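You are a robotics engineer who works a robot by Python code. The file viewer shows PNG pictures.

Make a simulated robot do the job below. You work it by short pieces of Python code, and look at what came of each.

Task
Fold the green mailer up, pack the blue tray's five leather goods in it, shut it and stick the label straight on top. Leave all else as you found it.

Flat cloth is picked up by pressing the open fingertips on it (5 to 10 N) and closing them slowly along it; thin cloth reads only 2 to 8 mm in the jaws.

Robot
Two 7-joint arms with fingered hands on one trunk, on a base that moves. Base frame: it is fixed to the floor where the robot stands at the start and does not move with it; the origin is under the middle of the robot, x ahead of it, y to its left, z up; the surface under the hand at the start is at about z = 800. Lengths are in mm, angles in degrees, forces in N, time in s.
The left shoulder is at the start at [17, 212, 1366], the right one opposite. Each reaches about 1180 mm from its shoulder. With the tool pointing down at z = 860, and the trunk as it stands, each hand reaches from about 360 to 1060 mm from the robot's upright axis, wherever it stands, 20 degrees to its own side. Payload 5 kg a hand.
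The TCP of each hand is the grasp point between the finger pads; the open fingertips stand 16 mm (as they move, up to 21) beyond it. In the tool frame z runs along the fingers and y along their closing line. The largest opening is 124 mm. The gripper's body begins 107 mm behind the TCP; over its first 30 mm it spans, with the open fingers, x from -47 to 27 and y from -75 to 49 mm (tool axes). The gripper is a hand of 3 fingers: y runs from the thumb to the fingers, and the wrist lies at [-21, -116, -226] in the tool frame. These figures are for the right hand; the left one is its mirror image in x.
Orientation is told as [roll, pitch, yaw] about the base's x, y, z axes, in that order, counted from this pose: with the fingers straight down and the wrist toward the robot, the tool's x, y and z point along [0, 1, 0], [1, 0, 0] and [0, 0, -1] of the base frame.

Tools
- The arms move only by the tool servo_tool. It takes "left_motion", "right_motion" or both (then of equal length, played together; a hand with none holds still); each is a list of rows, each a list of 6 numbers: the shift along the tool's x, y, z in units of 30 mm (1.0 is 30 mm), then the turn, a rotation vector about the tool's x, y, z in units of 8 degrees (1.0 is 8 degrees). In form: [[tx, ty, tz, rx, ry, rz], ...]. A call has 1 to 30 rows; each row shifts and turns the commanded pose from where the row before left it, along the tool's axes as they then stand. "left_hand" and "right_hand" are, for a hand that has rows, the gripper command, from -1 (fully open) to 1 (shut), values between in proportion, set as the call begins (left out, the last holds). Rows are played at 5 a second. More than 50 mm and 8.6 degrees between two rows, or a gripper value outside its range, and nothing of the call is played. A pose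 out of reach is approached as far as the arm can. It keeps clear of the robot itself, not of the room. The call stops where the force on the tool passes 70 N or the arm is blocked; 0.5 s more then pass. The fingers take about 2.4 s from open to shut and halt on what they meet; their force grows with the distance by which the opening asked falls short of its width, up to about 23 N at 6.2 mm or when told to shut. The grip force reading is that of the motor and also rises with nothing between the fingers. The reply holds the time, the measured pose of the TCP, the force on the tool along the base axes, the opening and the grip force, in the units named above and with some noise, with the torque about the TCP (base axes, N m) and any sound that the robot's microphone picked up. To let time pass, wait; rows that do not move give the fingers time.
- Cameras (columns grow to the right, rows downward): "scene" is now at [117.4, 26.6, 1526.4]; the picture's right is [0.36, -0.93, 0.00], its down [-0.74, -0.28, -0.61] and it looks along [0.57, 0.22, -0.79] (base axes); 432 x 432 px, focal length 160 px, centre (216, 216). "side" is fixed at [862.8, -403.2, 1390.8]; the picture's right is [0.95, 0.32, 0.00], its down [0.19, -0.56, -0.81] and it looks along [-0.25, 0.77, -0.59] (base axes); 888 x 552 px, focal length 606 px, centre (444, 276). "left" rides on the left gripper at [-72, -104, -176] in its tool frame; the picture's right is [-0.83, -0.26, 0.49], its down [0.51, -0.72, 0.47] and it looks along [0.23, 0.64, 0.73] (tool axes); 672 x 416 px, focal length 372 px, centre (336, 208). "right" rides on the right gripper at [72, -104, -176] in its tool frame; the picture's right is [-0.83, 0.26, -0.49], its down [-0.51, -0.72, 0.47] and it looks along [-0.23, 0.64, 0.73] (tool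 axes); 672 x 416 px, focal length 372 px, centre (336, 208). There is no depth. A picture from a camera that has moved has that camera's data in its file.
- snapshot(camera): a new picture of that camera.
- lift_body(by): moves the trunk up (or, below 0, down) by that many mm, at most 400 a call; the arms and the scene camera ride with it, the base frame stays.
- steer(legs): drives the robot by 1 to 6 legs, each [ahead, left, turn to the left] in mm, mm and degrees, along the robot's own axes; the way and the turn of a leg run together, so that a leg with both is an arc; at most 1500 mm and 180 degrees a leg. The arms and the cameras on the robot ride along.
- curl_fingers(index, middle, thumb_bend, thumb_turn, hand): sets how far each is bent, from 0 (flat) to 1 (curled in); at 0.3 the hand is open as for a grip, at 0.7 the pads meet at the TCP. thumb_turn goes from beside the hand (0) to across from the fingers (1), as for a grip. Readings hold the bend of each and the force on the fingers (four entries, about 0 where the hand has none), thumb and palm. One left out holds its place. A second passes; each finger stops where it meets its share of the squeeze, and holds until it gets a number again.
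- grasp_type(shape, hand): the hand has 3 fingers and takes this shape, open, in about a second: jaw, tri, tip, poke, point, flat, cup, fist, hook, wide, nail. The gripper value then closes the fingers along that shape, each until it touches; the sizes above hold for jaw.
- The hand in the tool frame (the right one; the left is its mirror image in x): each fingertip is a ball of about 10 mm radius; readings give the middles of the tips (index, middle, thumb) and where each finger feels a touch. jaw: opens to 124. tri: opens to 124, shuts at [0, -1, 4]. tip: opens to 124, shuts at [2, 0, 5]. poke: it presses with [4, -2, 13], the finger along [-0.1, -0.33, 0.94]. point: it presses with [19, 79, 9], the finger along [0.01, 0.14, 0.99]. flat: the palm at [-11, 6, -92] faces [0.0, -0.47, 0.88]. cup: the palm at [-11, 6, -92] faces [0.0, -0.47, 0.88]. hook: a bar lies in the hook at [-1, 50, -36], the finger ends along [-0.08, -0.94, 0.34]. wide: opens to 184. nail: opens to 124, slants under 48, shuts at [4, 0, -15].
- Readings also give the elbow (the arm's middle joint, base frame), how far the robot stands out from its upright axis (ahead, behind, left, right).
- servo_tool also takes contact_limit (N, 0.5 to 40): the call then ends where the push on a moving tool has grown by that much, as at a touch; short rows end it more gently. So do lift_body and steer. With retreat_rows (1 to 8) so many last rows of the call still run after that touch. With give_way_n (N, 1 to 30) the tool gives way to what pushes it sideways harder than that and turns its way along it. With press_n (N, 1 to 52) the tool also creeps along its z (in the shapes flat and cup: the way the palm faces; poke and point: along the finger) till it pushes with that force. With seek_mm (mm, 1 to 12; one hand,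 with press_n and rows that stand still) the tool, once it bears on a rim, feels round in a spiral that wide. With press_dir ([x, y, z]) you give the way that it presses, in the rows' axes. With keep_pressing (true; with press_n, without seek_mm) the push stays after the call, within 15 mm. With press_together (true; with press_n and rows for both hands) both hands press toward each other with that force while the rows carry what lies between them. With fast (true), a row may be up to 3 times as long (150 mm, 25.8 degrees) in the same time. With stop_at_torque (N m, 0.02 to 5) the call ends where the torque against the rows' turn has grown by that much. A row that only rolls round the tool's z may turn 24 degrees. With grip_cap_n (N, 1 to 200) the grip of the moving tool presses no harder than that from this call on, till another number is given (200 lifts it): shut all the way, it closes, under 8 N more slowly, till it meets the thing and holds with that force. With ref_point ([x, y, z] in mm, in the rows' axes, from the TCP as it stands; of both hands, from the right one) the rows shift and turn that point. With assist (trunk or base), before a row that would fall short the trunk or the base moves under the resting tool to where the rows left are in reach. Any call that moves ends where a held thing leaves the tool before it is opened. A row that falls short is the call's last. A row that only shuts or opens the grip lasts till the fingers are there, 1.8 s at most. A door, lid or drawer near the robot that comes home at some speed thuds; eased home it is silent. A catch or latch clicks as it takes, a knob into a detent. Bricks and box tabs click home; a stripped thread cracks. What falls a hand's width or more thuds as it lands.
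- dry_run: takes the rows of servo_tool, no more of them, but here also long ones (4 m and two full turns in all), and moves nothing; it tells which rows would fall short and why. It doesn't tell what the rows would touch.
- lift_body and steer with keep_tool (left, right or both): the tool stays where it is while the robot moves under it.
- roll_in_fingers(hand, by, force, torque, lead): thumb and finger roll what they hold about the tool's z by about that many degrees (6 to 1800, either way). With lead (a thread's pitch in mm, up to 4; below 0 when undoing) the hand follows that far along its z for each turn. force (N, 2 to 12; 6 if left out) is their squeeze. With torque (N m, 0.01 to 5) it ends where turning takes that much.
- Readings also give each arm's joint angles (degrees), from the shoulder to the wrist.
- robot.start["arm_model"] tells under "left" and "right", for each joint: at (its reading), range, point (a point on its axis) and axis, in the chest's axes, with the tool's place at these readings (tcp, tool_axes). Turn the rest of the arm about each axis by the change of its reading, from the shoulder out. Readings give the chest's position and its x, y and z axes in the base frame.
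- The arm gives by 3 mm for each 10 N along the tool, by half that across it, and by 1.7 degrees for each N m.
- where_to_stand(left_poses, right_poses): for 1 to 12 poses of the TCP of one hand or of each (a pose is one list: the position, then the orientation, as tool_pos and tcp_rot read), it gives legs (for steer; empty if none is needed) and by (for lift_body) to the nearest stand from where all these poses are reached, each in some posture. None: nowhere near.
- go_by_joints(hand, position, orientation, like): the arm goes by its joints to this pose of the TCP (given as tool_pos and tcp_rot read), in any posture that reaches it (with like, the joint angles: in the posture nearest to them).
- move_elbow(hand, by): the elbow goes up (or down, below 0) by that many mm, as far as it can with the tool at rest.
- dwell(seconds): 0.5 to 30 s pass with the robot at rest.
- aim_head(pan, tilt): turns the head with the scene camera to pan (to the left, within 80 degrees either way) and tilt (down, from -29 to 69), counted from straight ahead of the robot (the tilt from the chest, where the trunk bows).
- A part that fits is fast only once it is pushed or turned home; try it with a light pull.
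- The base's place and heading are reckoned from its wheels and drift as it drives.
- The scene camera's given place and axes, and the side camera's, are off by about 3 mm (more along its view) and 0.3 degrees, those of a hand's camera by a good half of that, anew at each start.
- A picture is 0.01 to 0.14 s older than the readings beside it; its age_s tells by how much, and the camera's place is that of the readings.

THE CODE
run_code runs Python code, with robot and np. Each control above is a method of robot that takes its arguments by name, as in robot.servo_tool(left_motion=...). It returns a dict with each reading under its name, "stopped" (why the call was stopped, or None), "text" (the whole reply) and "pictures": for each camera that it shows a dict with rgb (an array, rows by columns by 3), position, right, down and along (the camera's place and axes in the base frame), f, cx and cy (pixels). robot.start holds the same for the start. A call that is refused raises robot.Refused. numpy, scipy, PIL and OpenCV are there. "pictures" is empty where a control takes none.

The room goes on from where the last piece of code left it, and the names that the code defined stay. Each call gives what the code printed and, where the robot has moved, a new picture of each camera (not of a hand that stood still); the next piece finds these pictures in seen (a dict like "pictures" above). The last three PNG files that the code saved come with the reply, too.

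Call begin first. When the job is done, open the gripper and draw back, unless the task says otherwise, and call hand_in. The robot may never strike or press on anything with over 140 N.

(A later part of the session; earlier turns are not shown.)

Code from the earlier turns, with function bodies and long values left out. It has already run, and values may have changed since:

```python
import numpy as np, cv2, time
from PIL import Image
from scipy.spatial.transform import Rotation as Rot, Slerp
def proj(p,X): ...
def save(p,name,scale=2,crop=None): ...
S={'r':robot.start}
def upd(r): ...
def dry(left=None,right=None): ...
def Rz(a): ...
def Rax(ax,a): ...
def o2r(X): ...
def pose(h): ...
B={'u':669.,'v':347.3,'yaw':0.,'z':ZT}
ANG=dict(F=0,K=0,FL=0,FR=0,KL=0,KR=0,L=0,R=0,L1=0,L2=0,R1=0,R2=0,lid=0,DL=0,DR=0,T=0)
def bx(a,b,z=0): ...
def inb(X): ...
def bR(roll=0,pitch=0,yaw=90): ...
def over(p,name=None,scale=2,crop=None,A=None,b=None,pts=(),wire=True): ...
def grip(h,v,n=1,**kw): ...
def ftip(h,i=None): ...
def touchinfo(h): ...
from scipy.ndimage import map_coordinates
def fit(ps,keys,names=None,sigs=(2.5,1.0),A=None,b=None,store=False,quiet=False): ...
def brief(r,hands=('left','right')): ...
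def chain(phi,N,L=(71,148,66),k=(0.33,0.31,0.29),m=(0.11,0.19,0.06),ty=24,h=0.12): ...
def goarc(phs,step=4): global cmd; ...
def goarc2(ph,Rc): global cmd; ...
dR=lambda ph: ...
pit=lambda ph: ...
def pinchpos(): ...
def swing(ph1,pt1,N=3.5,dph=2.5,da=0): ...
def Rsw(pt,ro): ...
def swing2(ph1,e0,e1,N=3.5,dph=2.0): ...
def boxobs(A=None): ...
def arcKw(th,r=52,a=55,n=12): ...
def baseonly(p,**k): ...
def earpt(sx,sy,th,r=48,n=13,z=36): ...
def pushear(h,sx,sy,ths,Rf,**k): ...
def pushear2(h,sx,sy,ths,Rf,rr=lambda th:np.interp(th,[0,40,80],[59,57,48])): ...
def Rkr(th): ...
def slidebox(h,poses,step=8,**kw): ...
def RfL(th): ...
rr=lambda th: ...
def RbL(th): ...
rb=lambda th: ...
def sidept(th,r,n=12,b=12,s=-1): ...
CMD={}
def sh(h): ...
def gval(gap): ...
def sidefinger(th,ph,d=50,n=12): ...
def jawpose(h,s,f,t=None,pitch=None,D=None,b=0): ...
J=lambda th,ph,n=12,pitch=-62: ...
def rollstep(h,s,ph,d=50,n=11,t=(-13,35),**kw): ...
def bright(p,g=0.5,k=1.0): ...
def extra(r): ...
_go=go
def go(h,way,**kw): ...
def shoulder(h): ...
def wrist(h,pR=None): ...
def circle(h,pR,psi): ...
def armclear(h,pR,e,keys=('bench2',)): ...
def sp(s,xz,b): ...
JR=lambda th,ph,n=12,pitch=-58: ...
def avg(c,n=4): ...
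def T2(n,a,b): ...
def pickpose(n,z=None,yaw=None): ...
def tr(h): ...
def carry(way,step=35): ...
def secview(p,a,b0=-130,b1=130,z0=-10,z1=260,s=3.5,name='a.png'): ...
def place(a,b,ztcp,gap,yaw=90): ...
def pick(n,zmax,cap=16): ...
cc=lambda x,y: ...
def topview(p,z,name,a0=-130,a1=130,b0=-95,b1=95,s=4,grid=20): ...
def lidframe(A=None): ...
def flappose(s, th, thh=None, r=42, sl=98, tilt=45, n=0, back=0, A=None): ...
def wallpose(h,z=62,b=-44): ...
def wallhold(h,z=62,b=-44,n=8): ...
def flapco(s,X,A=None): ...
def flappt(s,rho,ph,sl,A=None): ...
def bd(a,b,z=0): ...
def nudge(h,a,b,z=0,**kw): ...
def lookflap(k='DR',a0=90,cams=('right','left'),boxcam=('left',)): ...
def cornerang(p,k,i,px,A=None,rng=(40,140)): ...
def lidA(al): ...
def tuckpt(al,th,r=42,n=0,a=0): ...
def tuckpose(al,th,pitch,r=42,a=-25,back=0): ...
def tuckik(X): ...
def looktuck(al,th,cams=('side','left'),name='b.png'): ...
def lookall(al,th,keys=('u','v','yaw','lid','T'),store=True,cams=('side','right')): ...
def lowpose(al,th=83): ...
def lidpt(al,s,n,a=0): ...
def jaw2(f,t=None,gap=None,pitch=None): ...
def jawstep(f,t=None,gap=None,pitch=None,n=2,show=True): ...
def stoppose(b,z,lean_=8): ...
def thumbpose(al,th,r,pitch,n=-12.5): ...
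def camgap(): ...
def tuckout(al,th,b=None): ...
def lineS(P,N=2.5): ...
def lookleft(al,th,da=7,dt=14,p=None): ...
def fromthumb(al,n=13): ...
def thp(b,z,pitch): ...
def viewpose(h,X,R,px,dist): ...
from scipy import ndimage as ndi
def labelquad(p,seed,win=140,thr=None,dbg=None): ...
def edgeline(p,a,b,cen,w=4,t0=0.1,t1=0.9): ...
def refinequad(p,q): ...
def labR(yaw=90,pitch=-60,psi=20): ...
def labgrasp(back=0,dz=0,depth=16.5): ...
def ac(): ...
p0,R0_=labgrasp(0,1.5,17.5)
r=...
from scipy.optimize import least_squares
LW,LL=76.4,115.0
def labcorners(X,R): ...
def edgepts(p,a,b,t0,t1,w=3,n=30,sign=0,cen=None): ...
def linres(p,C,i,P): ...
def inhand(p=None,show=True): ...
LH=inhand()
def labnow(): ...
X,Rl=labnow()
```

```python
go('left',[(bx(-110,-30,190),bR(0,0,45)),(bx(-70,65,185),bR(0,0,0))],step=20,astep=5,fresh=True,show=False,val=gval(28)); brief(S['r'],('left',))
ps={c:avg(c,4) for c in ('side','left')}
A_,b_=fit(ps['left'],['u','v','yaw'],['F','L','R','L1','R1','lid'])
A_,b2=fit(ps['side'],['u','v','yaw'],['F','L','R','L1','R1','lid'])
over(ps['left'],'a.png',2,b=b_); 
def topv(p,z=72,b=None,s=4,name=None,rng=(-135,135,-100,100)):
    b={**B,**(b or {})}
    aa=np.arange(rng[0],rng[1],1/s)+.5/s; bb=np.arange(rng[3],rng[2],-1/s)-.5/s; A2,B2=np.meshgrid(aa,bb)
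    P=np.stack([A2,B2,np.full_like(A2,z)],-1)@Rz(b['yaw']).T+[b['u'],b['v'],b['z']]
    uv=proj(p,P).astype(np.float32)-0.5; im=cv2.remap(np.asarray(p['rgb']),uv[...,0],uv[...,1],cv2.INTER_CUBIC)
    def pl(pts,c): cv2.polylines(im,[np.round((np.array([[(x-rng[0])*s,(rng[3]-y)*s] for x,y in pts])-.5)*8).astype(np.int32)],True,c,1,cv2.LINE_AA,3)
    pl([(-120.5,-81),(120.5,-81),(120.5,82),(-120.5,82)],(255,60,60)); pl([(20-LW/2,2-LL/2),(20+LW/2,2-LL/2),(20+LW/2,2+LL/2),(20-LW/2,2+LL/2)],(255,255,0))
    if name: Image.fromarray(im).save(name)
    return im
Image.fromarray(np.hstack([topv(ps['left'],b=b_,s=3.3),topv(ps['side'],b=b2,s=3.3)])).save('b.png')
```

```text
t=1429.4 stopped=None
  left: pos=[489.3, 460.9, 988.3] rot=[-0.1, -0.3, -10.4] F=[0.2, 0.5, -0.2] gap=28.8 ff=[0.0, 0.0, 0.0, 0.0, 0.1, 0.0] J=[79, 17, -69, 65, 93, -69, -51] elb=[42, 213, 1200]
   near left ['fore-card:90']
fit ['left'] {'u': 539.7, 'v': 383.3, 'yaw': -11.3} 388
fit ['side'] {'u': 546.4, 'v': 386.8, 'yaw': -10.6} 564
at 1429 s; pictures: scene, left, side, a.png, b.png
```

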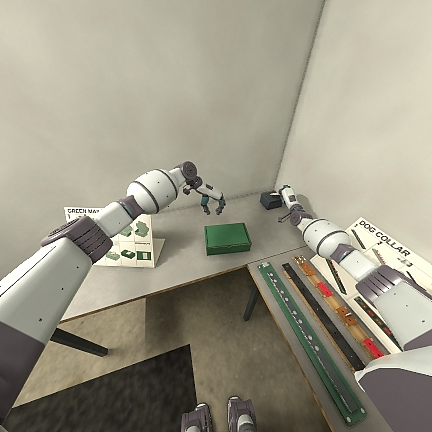

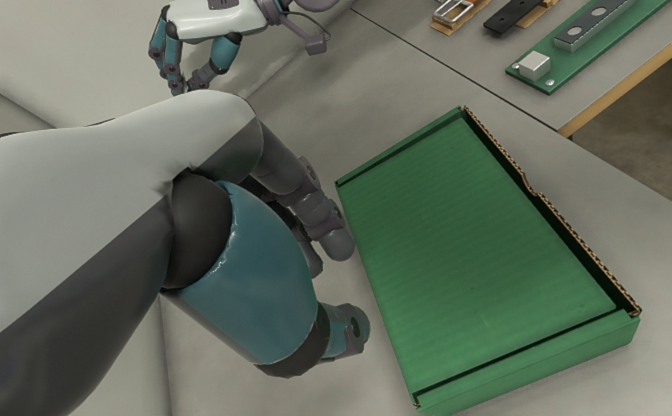

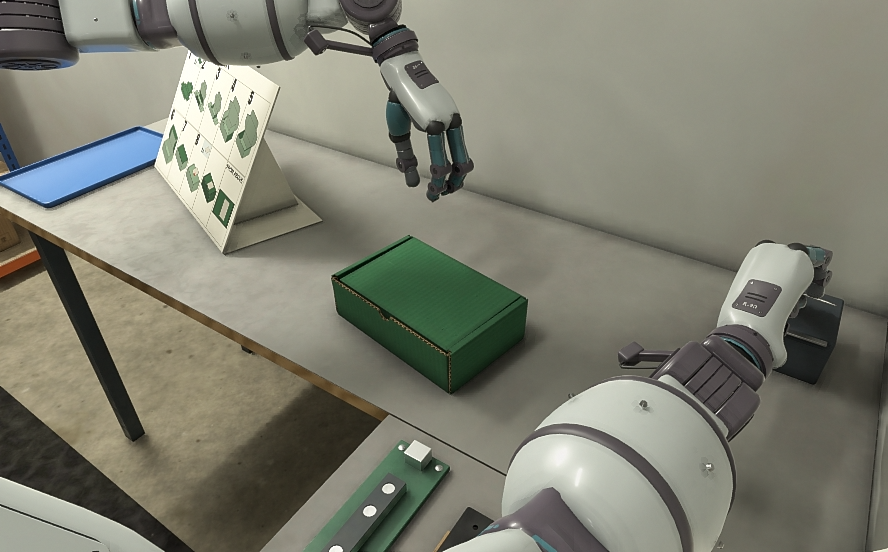

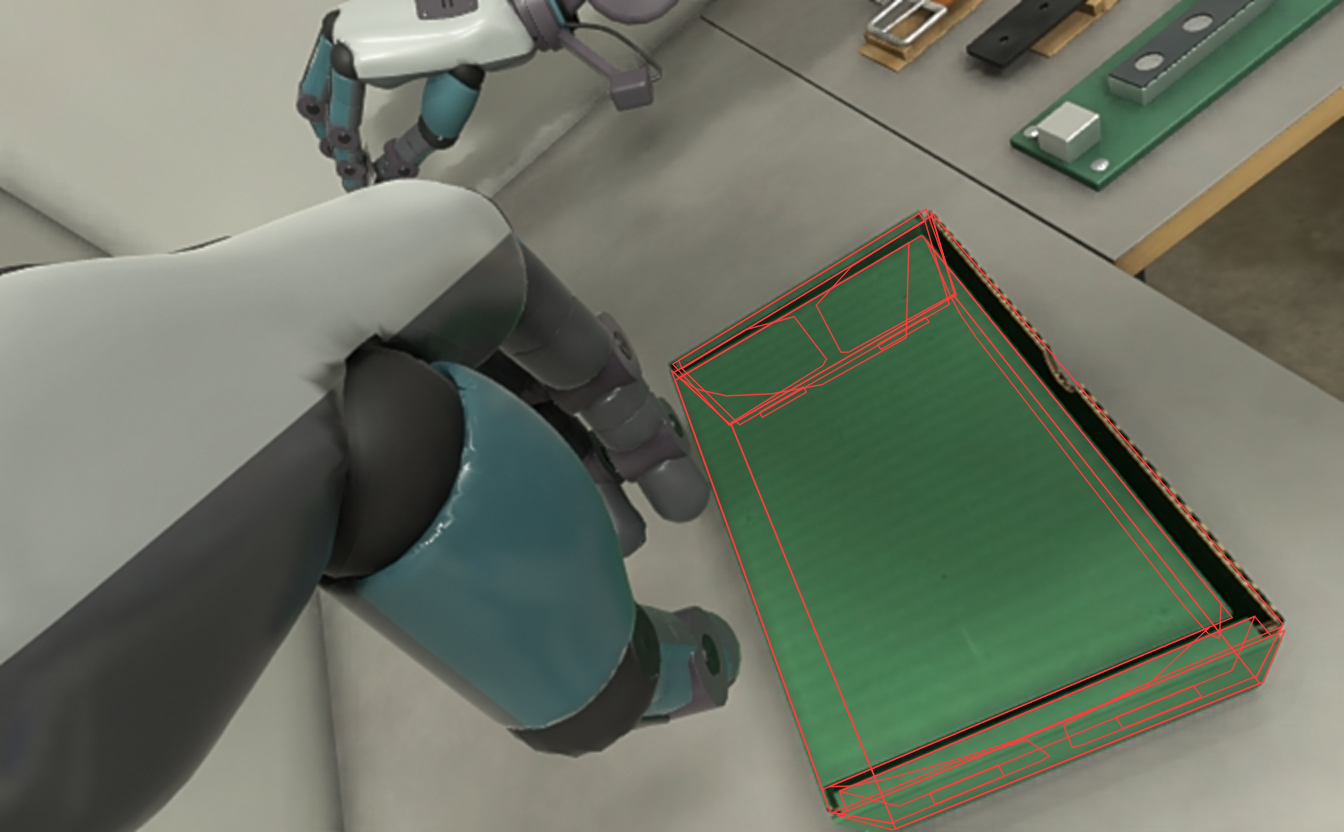

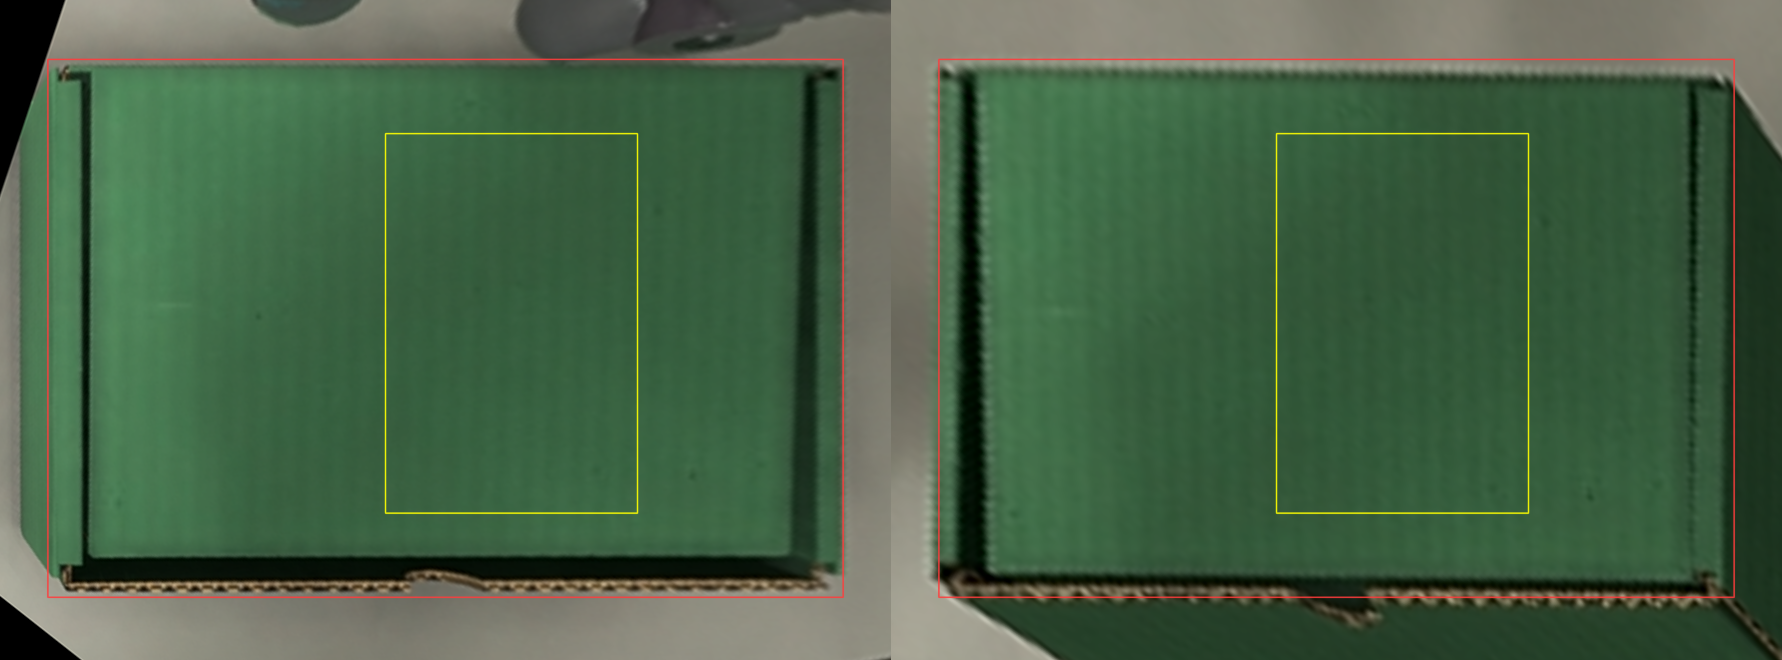

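```python
B.update(u=543.5,v=385.2,yaw=-11.1); ANG.update(lidA(-2)); boxobs()
TGT=dict(a=20.,b=2.,yaw=0.)
def placepose(zfar,tilt=30,da=0,db=0):
    Rl=Rz(B['yaw']+TGT['yaw'])@Rax([1,0,0],-tilt); E=bx(TGT['a']+da,TGT['b']+LL/2+db,zfar); X=E-Rl@[0,LL/2,0]
    R=Rl@LH[1].T; return (X-R@LH[0],R)
p,R=pose('right'); w=placepose(117,da=30)
way=[(p+[-10,-25,40],R),(np.array([800,430,1000.]),Rz(-5)@R),placepose(130,da=90),w]
dry(right=way+[placepose(75),placepose(72,22)])
for k in way:
    r=_go('right',k,step=12,astep=3,show=False,pad=1); print(pose('right')[0].round(),o2r(r['right_elbow']).round(),np.round(r['right_joint angles']),ac(),r['right_finger forces'],r['stopped'])
    if r['stopped'] or dict(ac())['bench2']<5: break
sh('right')
```

```text
every row is in reach
right fingertips at the last pose, as now bent (base frame): [[641.0, 190.0, 918.0], [655.0, 173.0, 923.0], [643.0, 178.0, 905.0]]
[967. 512. 989.] [ 828. -167. 1057.] [ 39.  43. -26.  69. -98. -17. 136.] [('dog', 55), ('bench2', 94)] [4.5, 2.4, 0.1, 0.0, 6.8, 0.0] None
[799. 428. 999.] [ 788. -249.  998.] [ 22.  38. -21.  99. -59. -33.  85.] [('dog', 118), ('bench2', 68)] [4.5, 2.5, 0.0, 0.0, 7.0, 0.1] None
[644. 334. 987.] [ 718. -308.  942.] [ 12.  30. -27. 115. -66. -50.  73.] [('dog', 151), ('bench2', 12)] [4.4, 2.4, 0.1, 0.1, 6.9, 0.0] None
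[582. 346. 972.] [ 673. -288.  922.] [ 14.  24. -31. 113. -71. -52.  72.] [('dog', 181), ('bench2', -7)] [4.4, 2.3, 0.0, 0.0, 6.9, 0.0] None
r tips [[39.7, -21.8, 171.3], [61.0, -29.6, 176.4], [47.1, -34.1, 158.6]] Fbox [0.3, 0.6, 0.1] ff [4.4, 2.3, 0.0, 0.0, 6.9, 0.0] gap 0.0
at 1441 s; pictures: scene, right, side
```

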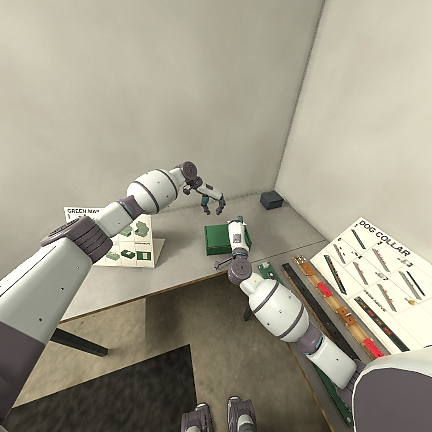

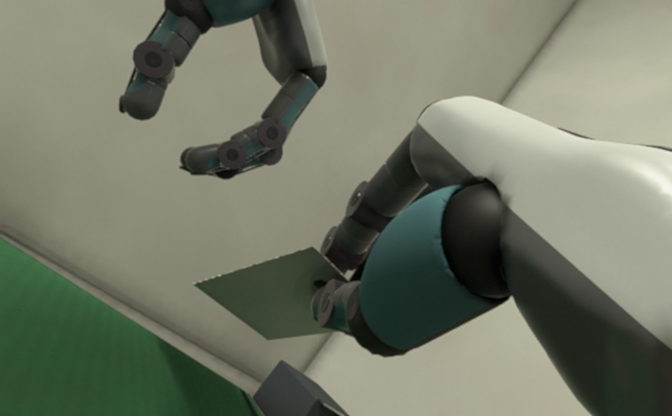

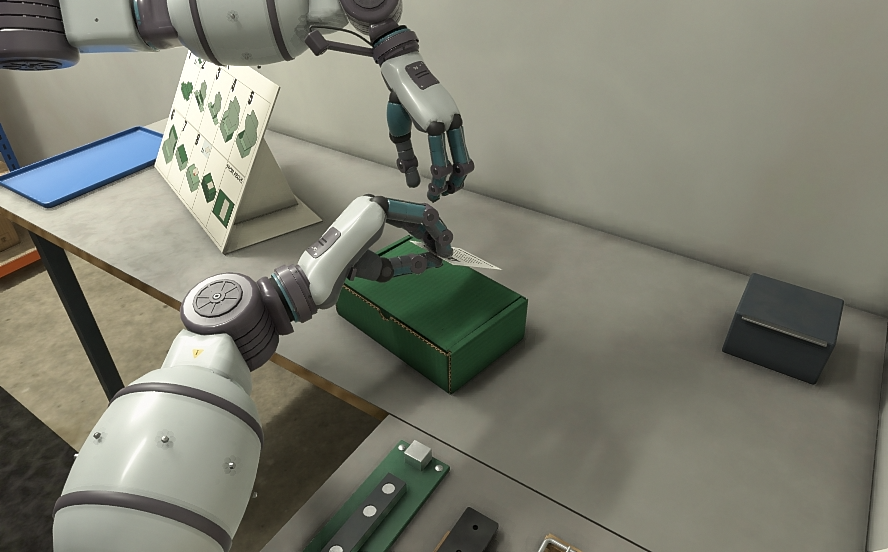

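```python
r=upd(robot.move_elbow(hand='right',by=110)); brief(r,('right',)); print(ac(),r['right_finger forces']); CMD['right']=None
ps={c:avg(c,2) for c in ('side','scene','left')}
save(ps['scene'],'a.png',3,crop=(180,200,432,432)); over(ps['left'],'b.png',2,wire=False,pts=labcorners(*labnow()))
```

```text
t=1442.4 stopped=None
  right: pos=[583.1, 344.8, 970.9] rot=[-24.2, -61.0, 83.6] F=[-0.5, -0.3, 0.6] gap=0.0 ff=[4.5, 2.5, 0.0, 0.0, 6.9, 0.0] J=[36, 42, -63, 112, -60, -77, 84] elb=[807, -186, 1026]
   near right ['fore-bench2:67']
[('dog', 115), ('bench2', 67)] [4.5, 2.5, 0.0, 0.0, 6.9, 0.0]
at 1442 s; pictures: scene, side, a.png, b.png
```

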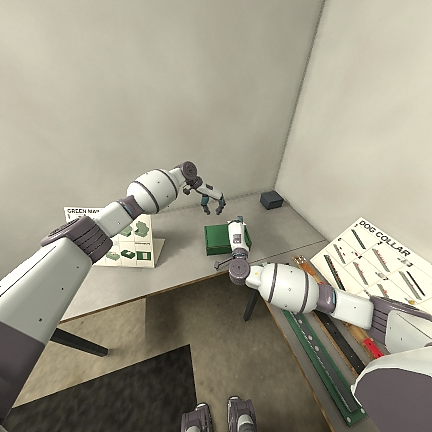

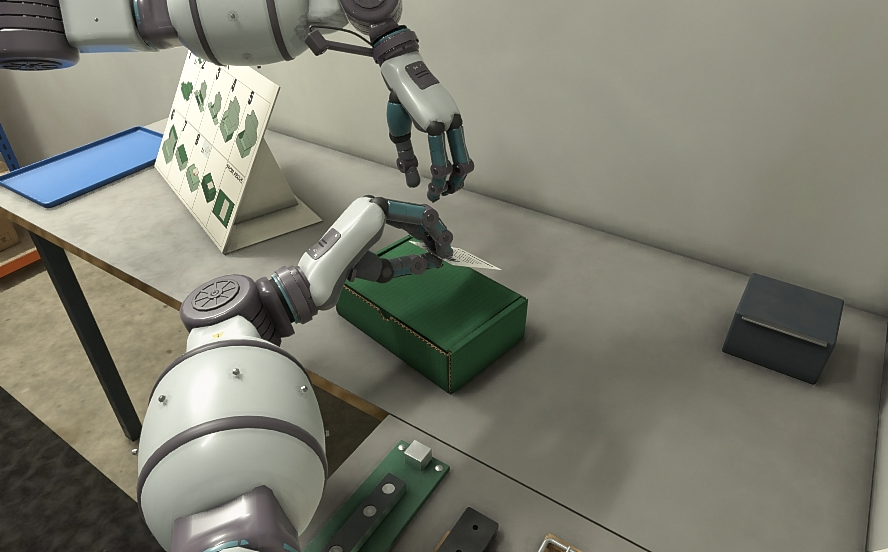

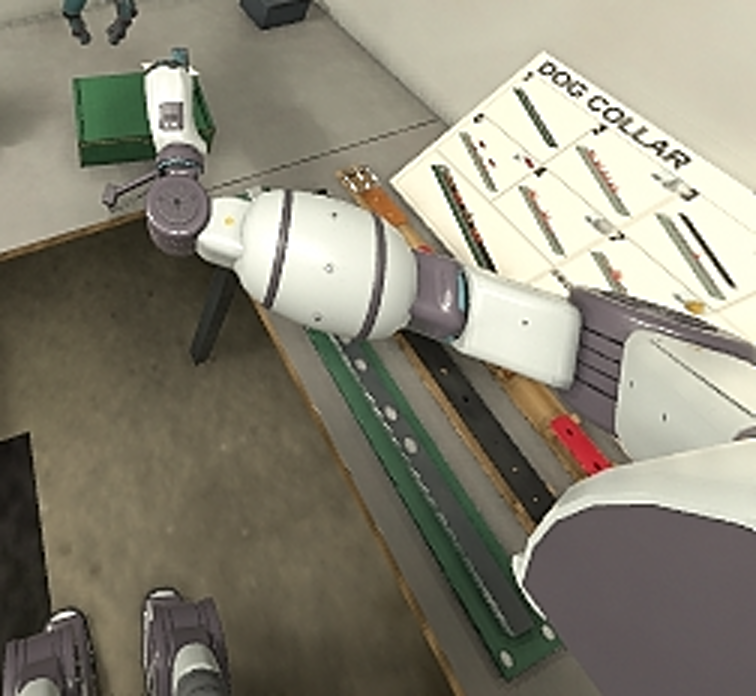

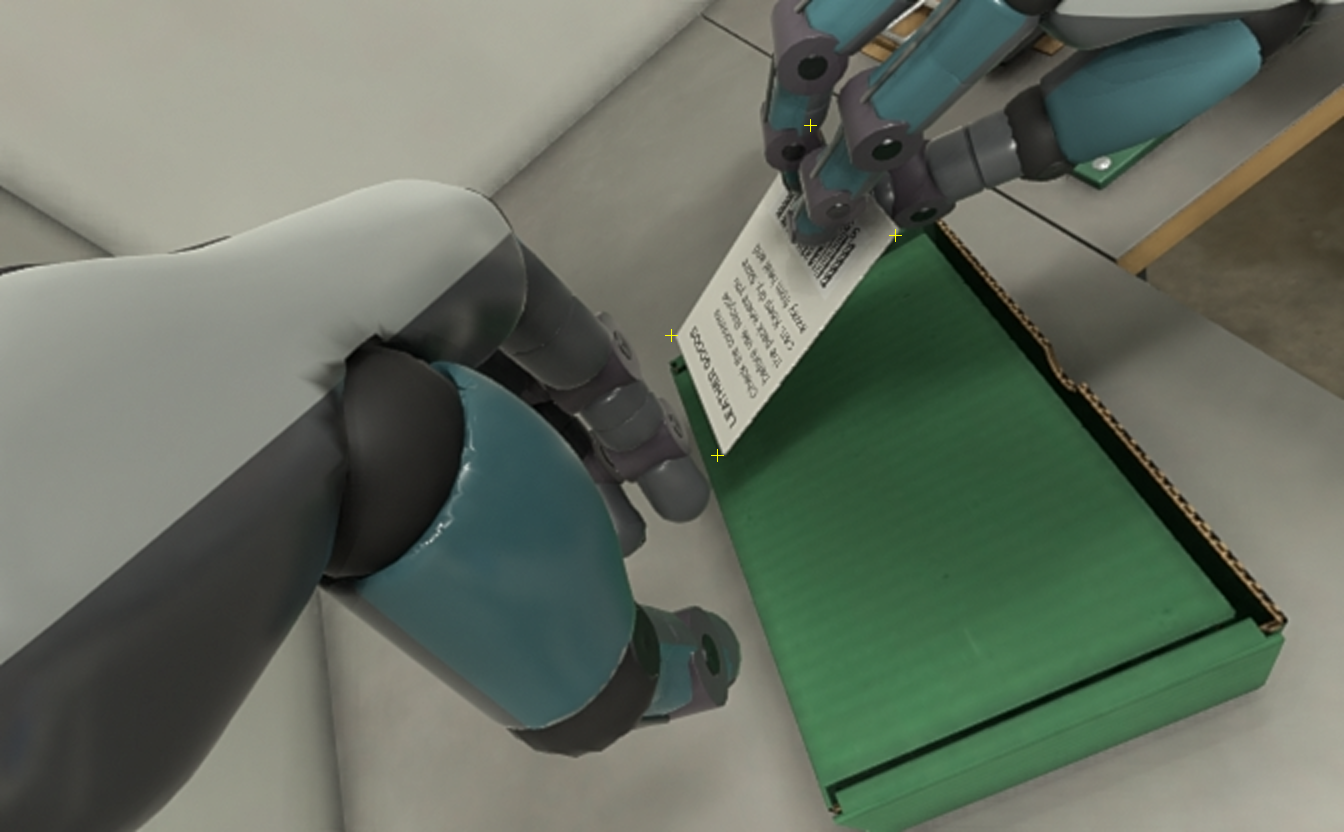

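```python
r=upd(robot.move_elbow(hand='right',by=45)); CMD['right']=None
LH=inhand()
r=_go('right',[placepose(105,28),placepose(80,27)],step=5,astep=2,fresh=True); brief(r,('right',)); print(ac())
def lidfit(p,b0=None,show=True):
    # lid top face: left, right, front edges; silhouette of the back edge
    b={**B,**(b0 or {})}; O=lambda a,bb,z,x:Rz(x[2])@np.array([a,bb,z])+[x[0],x[1],b['z']]
    zl=lambda bb:72.5-(80-bb)*np.tan(np.radians(2.3))
    segs={'left':((-107,70),(-107,-62)),'right':((107,70),(107,-62)),'front':((-100,-69.5),(100,-69.5)),'back':((-100,80),(100,80))}
    return segs
ps={c:avg(c,4) for c in ('side','left')}
bl=fit(ps['left'],['u','v','yaw'],['F','L','R','L1','R1','lid'])[1]
over(ps['left'],'a.png',3,crop=(310,80,672,416),wire=False,pts=labcorners(*labnow()))
Image.fromarray(np.hstack([topv(ps['left'],b=bl,s=3.3),topv(ps['side'],b=b2,s=3.3)])).save('b.png')
print(inb(labcorners(*labnow())).round(1))
```

```text
in hand [14.1 -2.1 47. ] [[-0.932, 0.362, -0.019], [-0.033, -0.031, 0.999], [0.361, 0.932, 0.041]] rms 0.31 plane miss -1.45
r tips [[10.4, -26.6, 131.8], [32.5, -35.0, 137.3], [18.6, -37.4, 120.8]] Fbox [0.1, 0.0, -0.6] ff [5.4, 3.1, 0.1, 0.0, 8.4, 0.0] gap 0.0 
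t=1446.7 stopped=None
  right: pos=[553.4, 346.7, 933.2] rot=[-24.5, -64.7, 82.6] F=[0.1, 0.0, -0.6] gap=0.0 ff=[5.4, 3.1, 0.1, 0.0, 8.4, 0.0] J=[44, 39, -78, 105, -63, -88, 92] elb=[792, -137, 1038]
   near right ['fore-bench2:47', 'palm-box:85']
[('dog', 134), ('bench2', 47)]
fit ['left'] {'u': 540.7, 'v': 384.8, 'yaw': -11.2} 329
[[-17.3  58.8  81.6]
 [ 59.1  58.7  81.2]
 [ 59.2 -43.7 133.5]
 [-17.2 -43.6 133.9]]
at 1447 s; pictures: scene, right, side, a.png, b.png
```

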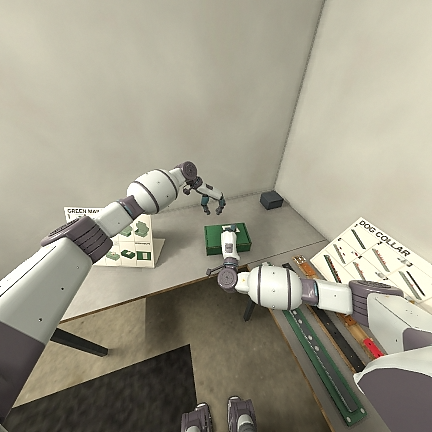

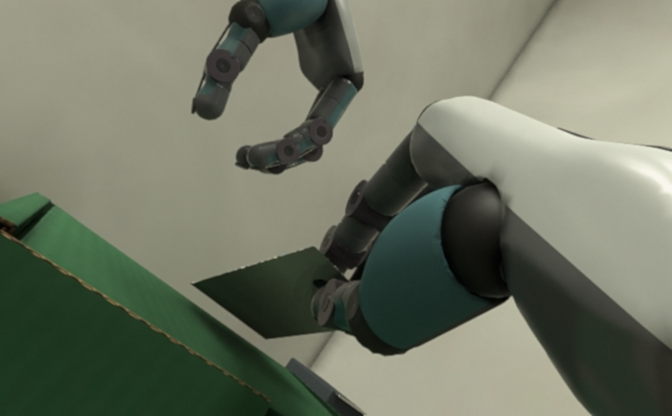

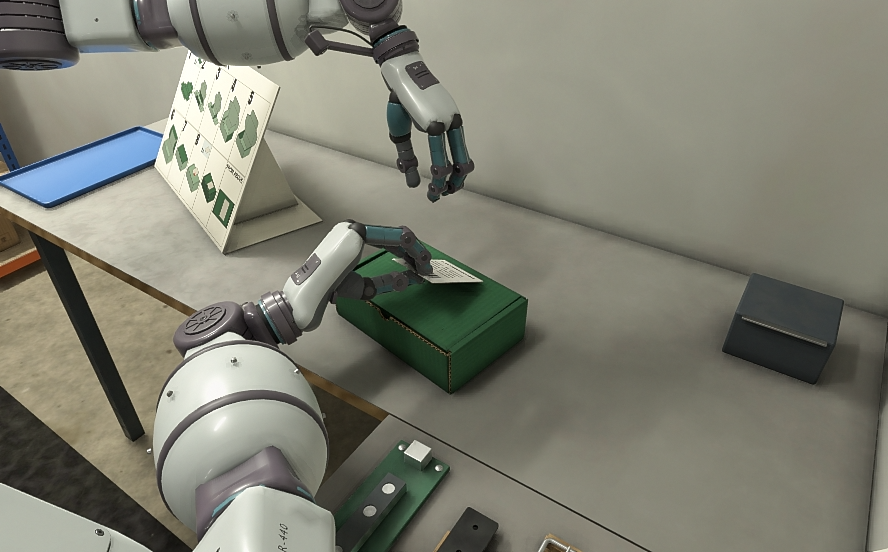

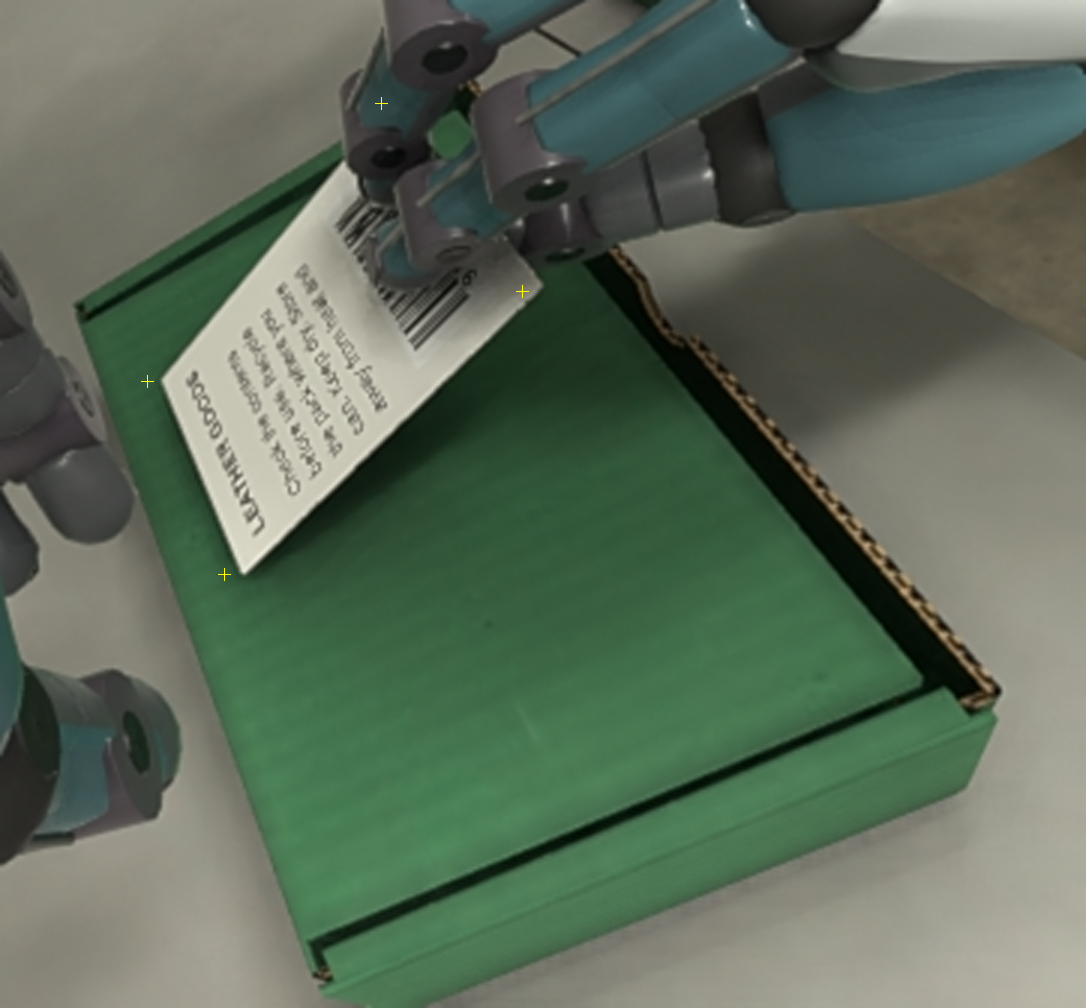

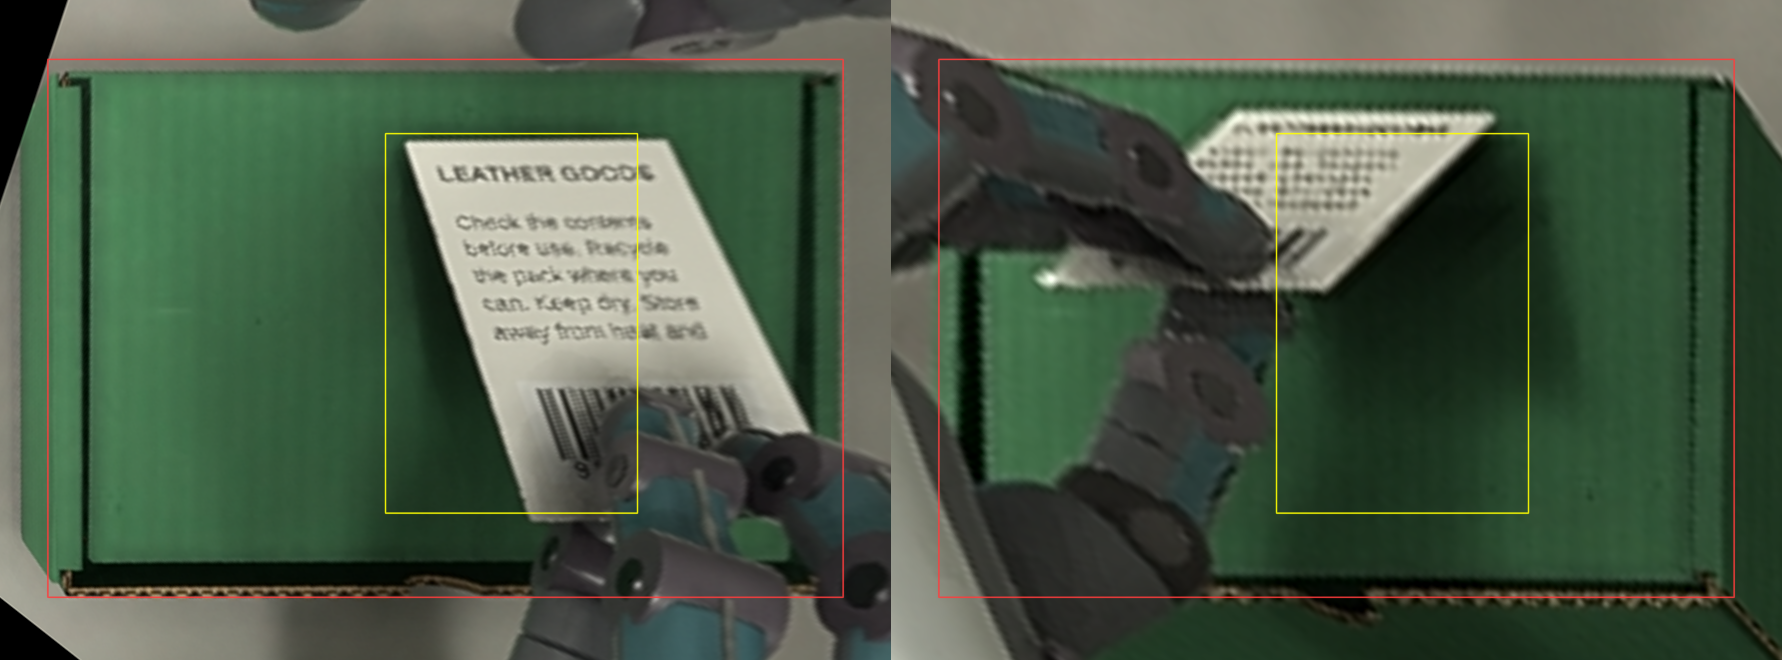

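```python
def gedge(p,a,b,t0,t1,cen,sign,w=3,n=40,ch='g'):
    im=np.asarray(p['rgb']).astype(np.float32); g={'g':im[...,1],'rb':im[...,0]*.5+im[...,2]*.5}[ch]
    a=np.array(a,float); b=np.array(b,float); d=(b-a)/np.linalg.norm(b-a); nn=np.array([-d[1],d[0]]); nn*=np.sign(nn@((a+b)/2-cen))
    P=[]; ss=np.arange(-w,w+.01,0.25)
    for t in np.linspace(t0,t1,n):
        X=a+t*(b-a)+ss[:,None]*nn; v=map_coordinates(g,[X[:,1]-.5,X[:,0]-.5],order=1,mode='nearest'); gr=sign*np.gradient(ndi.gaussian_filter1d(v,2))
        j=gr.argmax(); sel=slice(max(0,j-4),j+5); wt=np.clip(gr[sel],0,None)**2
        if wt.sum()>0: P.append(a+t*(b-a)+nn*(ss[sel]@wt/wt.sum()))
    return np.array(P)
def lidrect(x):
    u,v,yw,z,al,W=x; R=Rz(yw)@Rax([1,0,0],-al); O=Rz(yw)@[0,79.,0]+[u,v,803+z]
    return np.array([O+R@q for q in ([-W/2,0,0],[W/2,0,0],[W/2,-149,0],[-W/2,-149,0])])
def lidpose(p,x0,rng={0:(.05,.95),1:(.05,.45),2:(.45,.97),3:(.03,.95)}):
    x=np.array(x0,float)
    for it in range(3):
        q=proj(p,lidrect(x)); cen=q.mean(0)
        E={i:gedge(p,q[i],q[(i+1)%4],*rng[i],cen,1 if i==0 else -1,w=3.5 if it==0 else 2,ch='rb' if i==0 else 'g') for i in rng}
        def res(y): C=lidrect(y); return np.concatenate([linres(p,C,i,P) for i,P in E.items()]+[[(y[3]-72.5)*2,(y[4]+2)*2,(y[5]-214)*1.5]])
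        o=least_squares(res,x,loss='soft_l1',f_scale=0.3); x=o.x
    print('lid',x.round(2),'rms',[round(float(np.sqrt(np.mean(linres(p,lidrect(x),i,P)**2))),2) for i,P in E.items()]); return x
def labpose(p,X0,R0l,rng={0:(.08,.92),1:(.05,.55),3:(.08,.92),2:(.8,.95)},prior=None,w0=7):
    X,Rl=X0.copy(),R0l.copy()
    for it in range(3):
        q=proj(p,labcorners(X,Rl)); cen=q.mean(0)
        E={i:gedge(p,q[i],q[(i+1)%4],*rng[i],cen,-1,w=w0 if it==0 else 2.5,ch='rb',n=max(6,int(45*(rng[i][1]-rng[i][0])))) for i in rng}
        def un(y): return X+y[:3],Rot.from_rotvec(y[3:]/100).as_matrix()@Rl
        def res(y):
            Xn,Rn=un(y); C=labcorners(Xn,Rn); return np.concatenate([linres(p,C,i,P) for i,P in E.items()]+[prior(Xn,Rn) if prior else []])
        o=least_squares(res,np.zeros(6),loss='soft_l1',f_scale=0.3); X,Rl=un(o.x)
    print('label rms',[round(float(np.sqrt(np.mean(linres(p,labcorners(X,Rl),i,P)**2))),2) for i,P in E.items()]); return X,Rl
def relto(xl,X,Rl):
    Rb=Rz(xl[2]); C=(labcorners(X,Rl)-[xl[0],xl[1],803])@Rb; Rr=Rb.T@Rl
    print('corners',C.round(1).tolist(),'far mid',C[:2].mean(0).round(1),'yaw(far edge)',np.degrees(np.arctan2(Rr[1,0],Rr[0,0])).round(2),'yaw(long)',np.degrees(np.arctan2(-Rr[0,1],Rr[1,1])).round(2),'roll',np.degrees(np.arcsin(Rr[2,0])).round(2),'tilt',np.degrees(-np.arcsin(Rr[2,1])).round(1)); return C,Rr
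p=ps['left']; xl=lidpose(p,[540.3,383.8,-11.2,72.5,-2,214])
X0,R0l=labnow(); X,Rl=labpose(p,X0+bd(0,-3.5),R0l); C,Rr=relto(xl,X,Rl)
X,Rl=labpose(p,X0+bd(0,-3.5),R0l,prior=lambda Xn,Rn:[2*(Xn[2]-X0[2])]); C,Rr=relto(xl,X,Rl)
over(p,'a.png',3,crop=(310,80,672,416),wire=False,pts=list(labcorners(X,Rl))+list(lidrect(xl)))
LH_=inhand(); ph,Rh=pose('right'); _=relto(xl,ph+Rh@LH_[0],Rh@LH_[1])
```

```text
lid [539.93 383.96 -11.17  73.9   -1.8  214.14] rms [0.13, 0.06, 0.13, 0.05]
label rms [0.03, 0.08, 0.09, 0.18]
corners [[-17.6, 55.8, 82.7], [58.8, 56.2, 82.7], [59.4, -45.4, 136.5], [-17.0, -45.9, 136.5]] far mid [20.6 56.  82.7] yaw(far edge) 0.32 yaw(long) 0.33 roll -0.0 tilt 27.9
label rms [0.16, 0.08, 0.12, 0.2]
corners [[-16.6, 55.8, 81.2], [59.8, 56.7, 81.4], [60.9, -45.4, 134.3], [-15.5, -46.3, 134.1]] far mid [21.6 56.3 81.3] yaw(far edge) 0.68 yaw(long) 0.6 roll 0.15 tilt 27.4
in hand [14.3 -2.5 47. ] [[-0.933, 0.36, -0.022], [-0.035, -0.029, 0.999], [0.359, 0.933, 0.04]] rms 0.54 plane miss -0.95
corners [[-14.1, 60.8, 81.4], [62.3, 60.5, 80.9], [62.2, -42.1, 133.0], [-14.2, -41.8, 133.4]] far mid [24.1 60.6 81.1] yaw(far edge) -0.22 yaw(long) -0.04 roll -0.35 tilt 26.9
at 1447 s; pictures: a.png
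```

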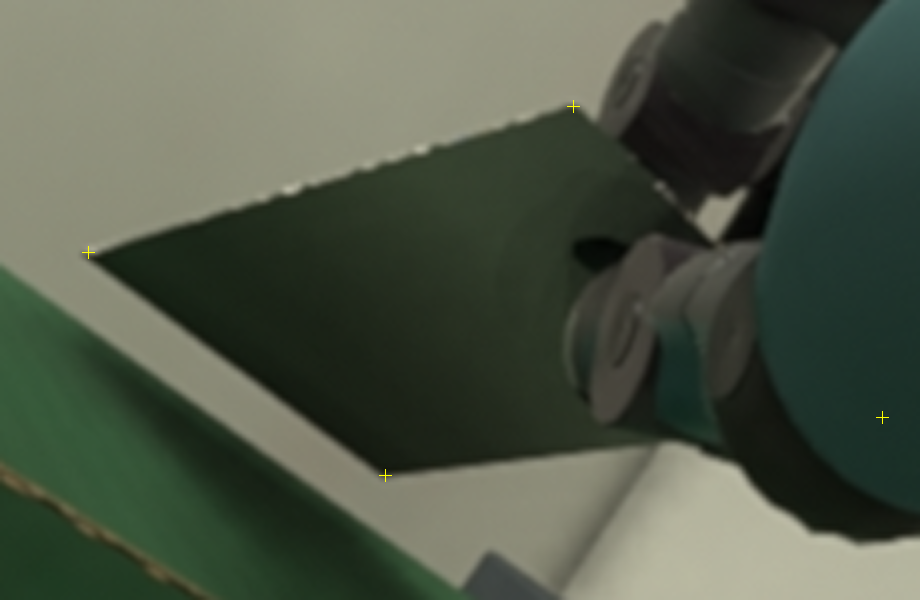

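```python
p0,R0_=CMD['right']
E0=bx(20,59.5,80)
Rn=Rz(-0.3)@R0_; pn=E0+Rz(-0.3)@(p0-E0)+bd(-0.6,3.6,0)
r=_go('right',(pn+[0,0,-6],Rn),step=2,pad=2)
p=avg('left',3); X,Rl=labpose(p,X+bd(-0.6,3.6,-6),Rl); C,Rr=relto(xl,X,Rl)
```

```text
r tips [[8.4, -21.9, 126.8], [30.4, -30.3, 132.3], [16.6, -32.7, 115.8]] Fbox [0.1, -0.1, -0.4] ff [5.3, 3.1, 0.1, 0.1, 8.4, 0.0] gap 0.0 
label rms [0.03, 0.07, 0.09, 0.24]
corners [[-16.6, 60.9, 76.9], [59.8, 61.1, 77.0], [60.0, -40.5, 130.9], [-16.4, -40.7, 130.7]] far mid [21.6 61.  76.9] yaw(far edge) 0.18 yaw(long) 0.12 roll 0.12 tilt 27.9
at 1448 s; pictures: scene, right, side
```

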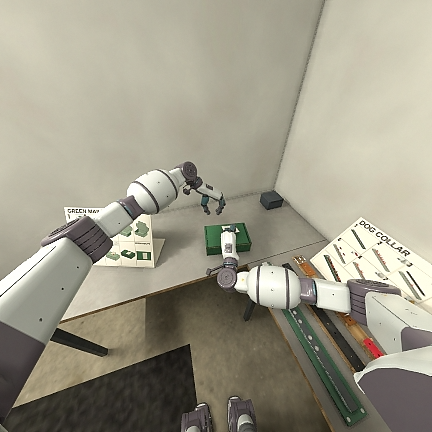

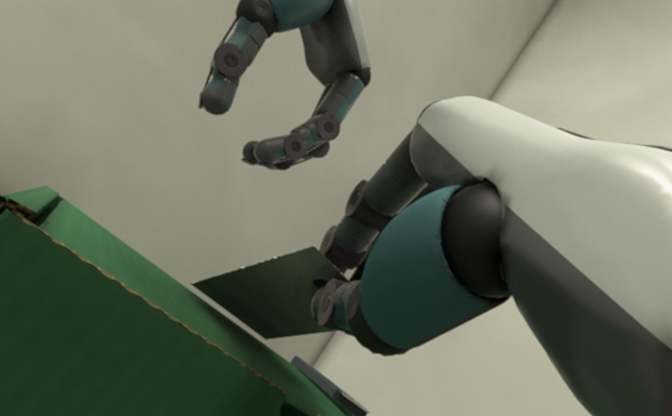

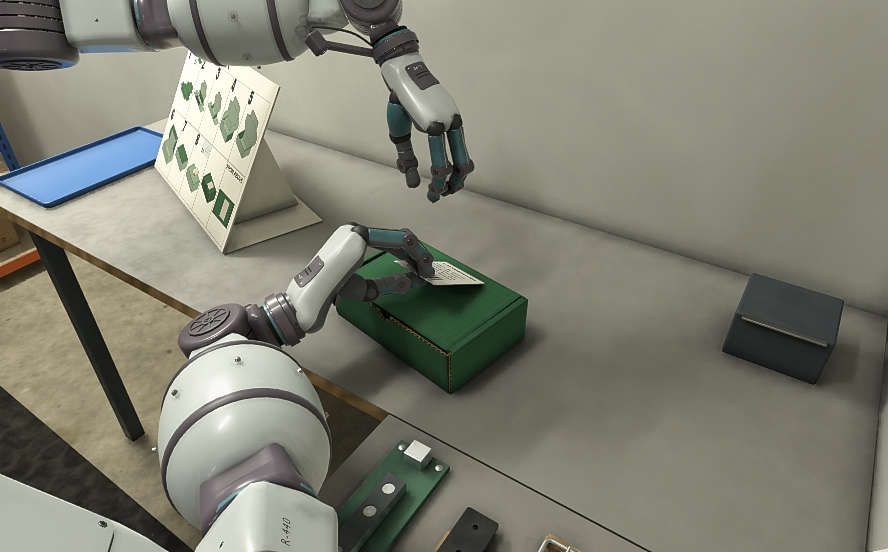

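```python
r=nudge('right',-1.2,-1,-4.5,step=1.5)
p=avg('left',3); X,Rl=labpose(p,X+bd(-1.2,-1,-4),Rl); C,Rr=relto(xl,X,Rl)
r=nudge('right',0,-3.2,-7,step=1.5)
p=avg('left',3); X,Rl=labpose(p,X+bd(0,-1.6,-3.5),Rax(bd(1,0),4)@Rl); C,Rr=relto(xl,X,Rl)
xl2=lidpose(p,xl)
over(p,'a.png',3,crop=(310,80,672,416),wire=False,pts=list(labcorners(X,Rl))+list(lidrect(xl2))); brief(r,('right',))
```

```text
r tips [[7.3, -25.4, 120.2], [29.6, -33.7, 126.6], [15.0, -35.5, 107.6]] Fbox [-0.2, 0.1, -0.1] ff [4.9, 2.7, 0.1, 0.0, 7.6, 0.1] gap 0.0 
label rms [0.03, 0.08, 0.1, 0.32]
corners [[-18.7, 59.4, 73.1], [57.7, 59.8, 73.2], [58.2, -42.5, 125.9], [-18.2, -42.8, 125.8]] far mid [19.5 59.6 73.1] yaw(far edge) 0.27 yaw(long) 0.25 roll 0.05 tilt 27.3
r tips [[5.9, -27.1, 112.1], [29.6, -37.4, 116.1], [14.0, -39.1, 99.4]] Fbox [-0.1, -0.1, 0.6] ff [5.7, 2.3, 0.0, 0.0, 7.7, 0.0] gap 0.0 
label rms [0.02, 0.08, 0.08, 0.12]
corners [[-18.4, 59.6, 72.2], [58.0, 60.0, 72.9], [58.1, -46.3, 116.8], [-18.3, -46.6, 116.1]] far mid [19.8 59.8 72.6] yaw(far edge) 0.28 yaw(long) 0.06 roll 0.53 tilt 22.5
lid [541.34 384.68 -11.26  74.27  -1.9  214.21] rms [0.15, 0.06, 0.13, 0.07]
t=1451.0 stopped=None
  right: pos=[549.2, 346.4, 913.7] rot=[-24.5, -64.7, 82.5] F=[-0.1, -0.1, 0.6] gap=0.0 ff=[5.7, 2.3, 0.0, 0.0, 7.7, 0.0] J=[44, 38, -79, 103, -64, -88, 94] elb=[785, -133, 1033]
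   near right ['fore-bench2:36', 'knuck-box:74']
at 1451 s; pictures: scene, right, side, a.png
```

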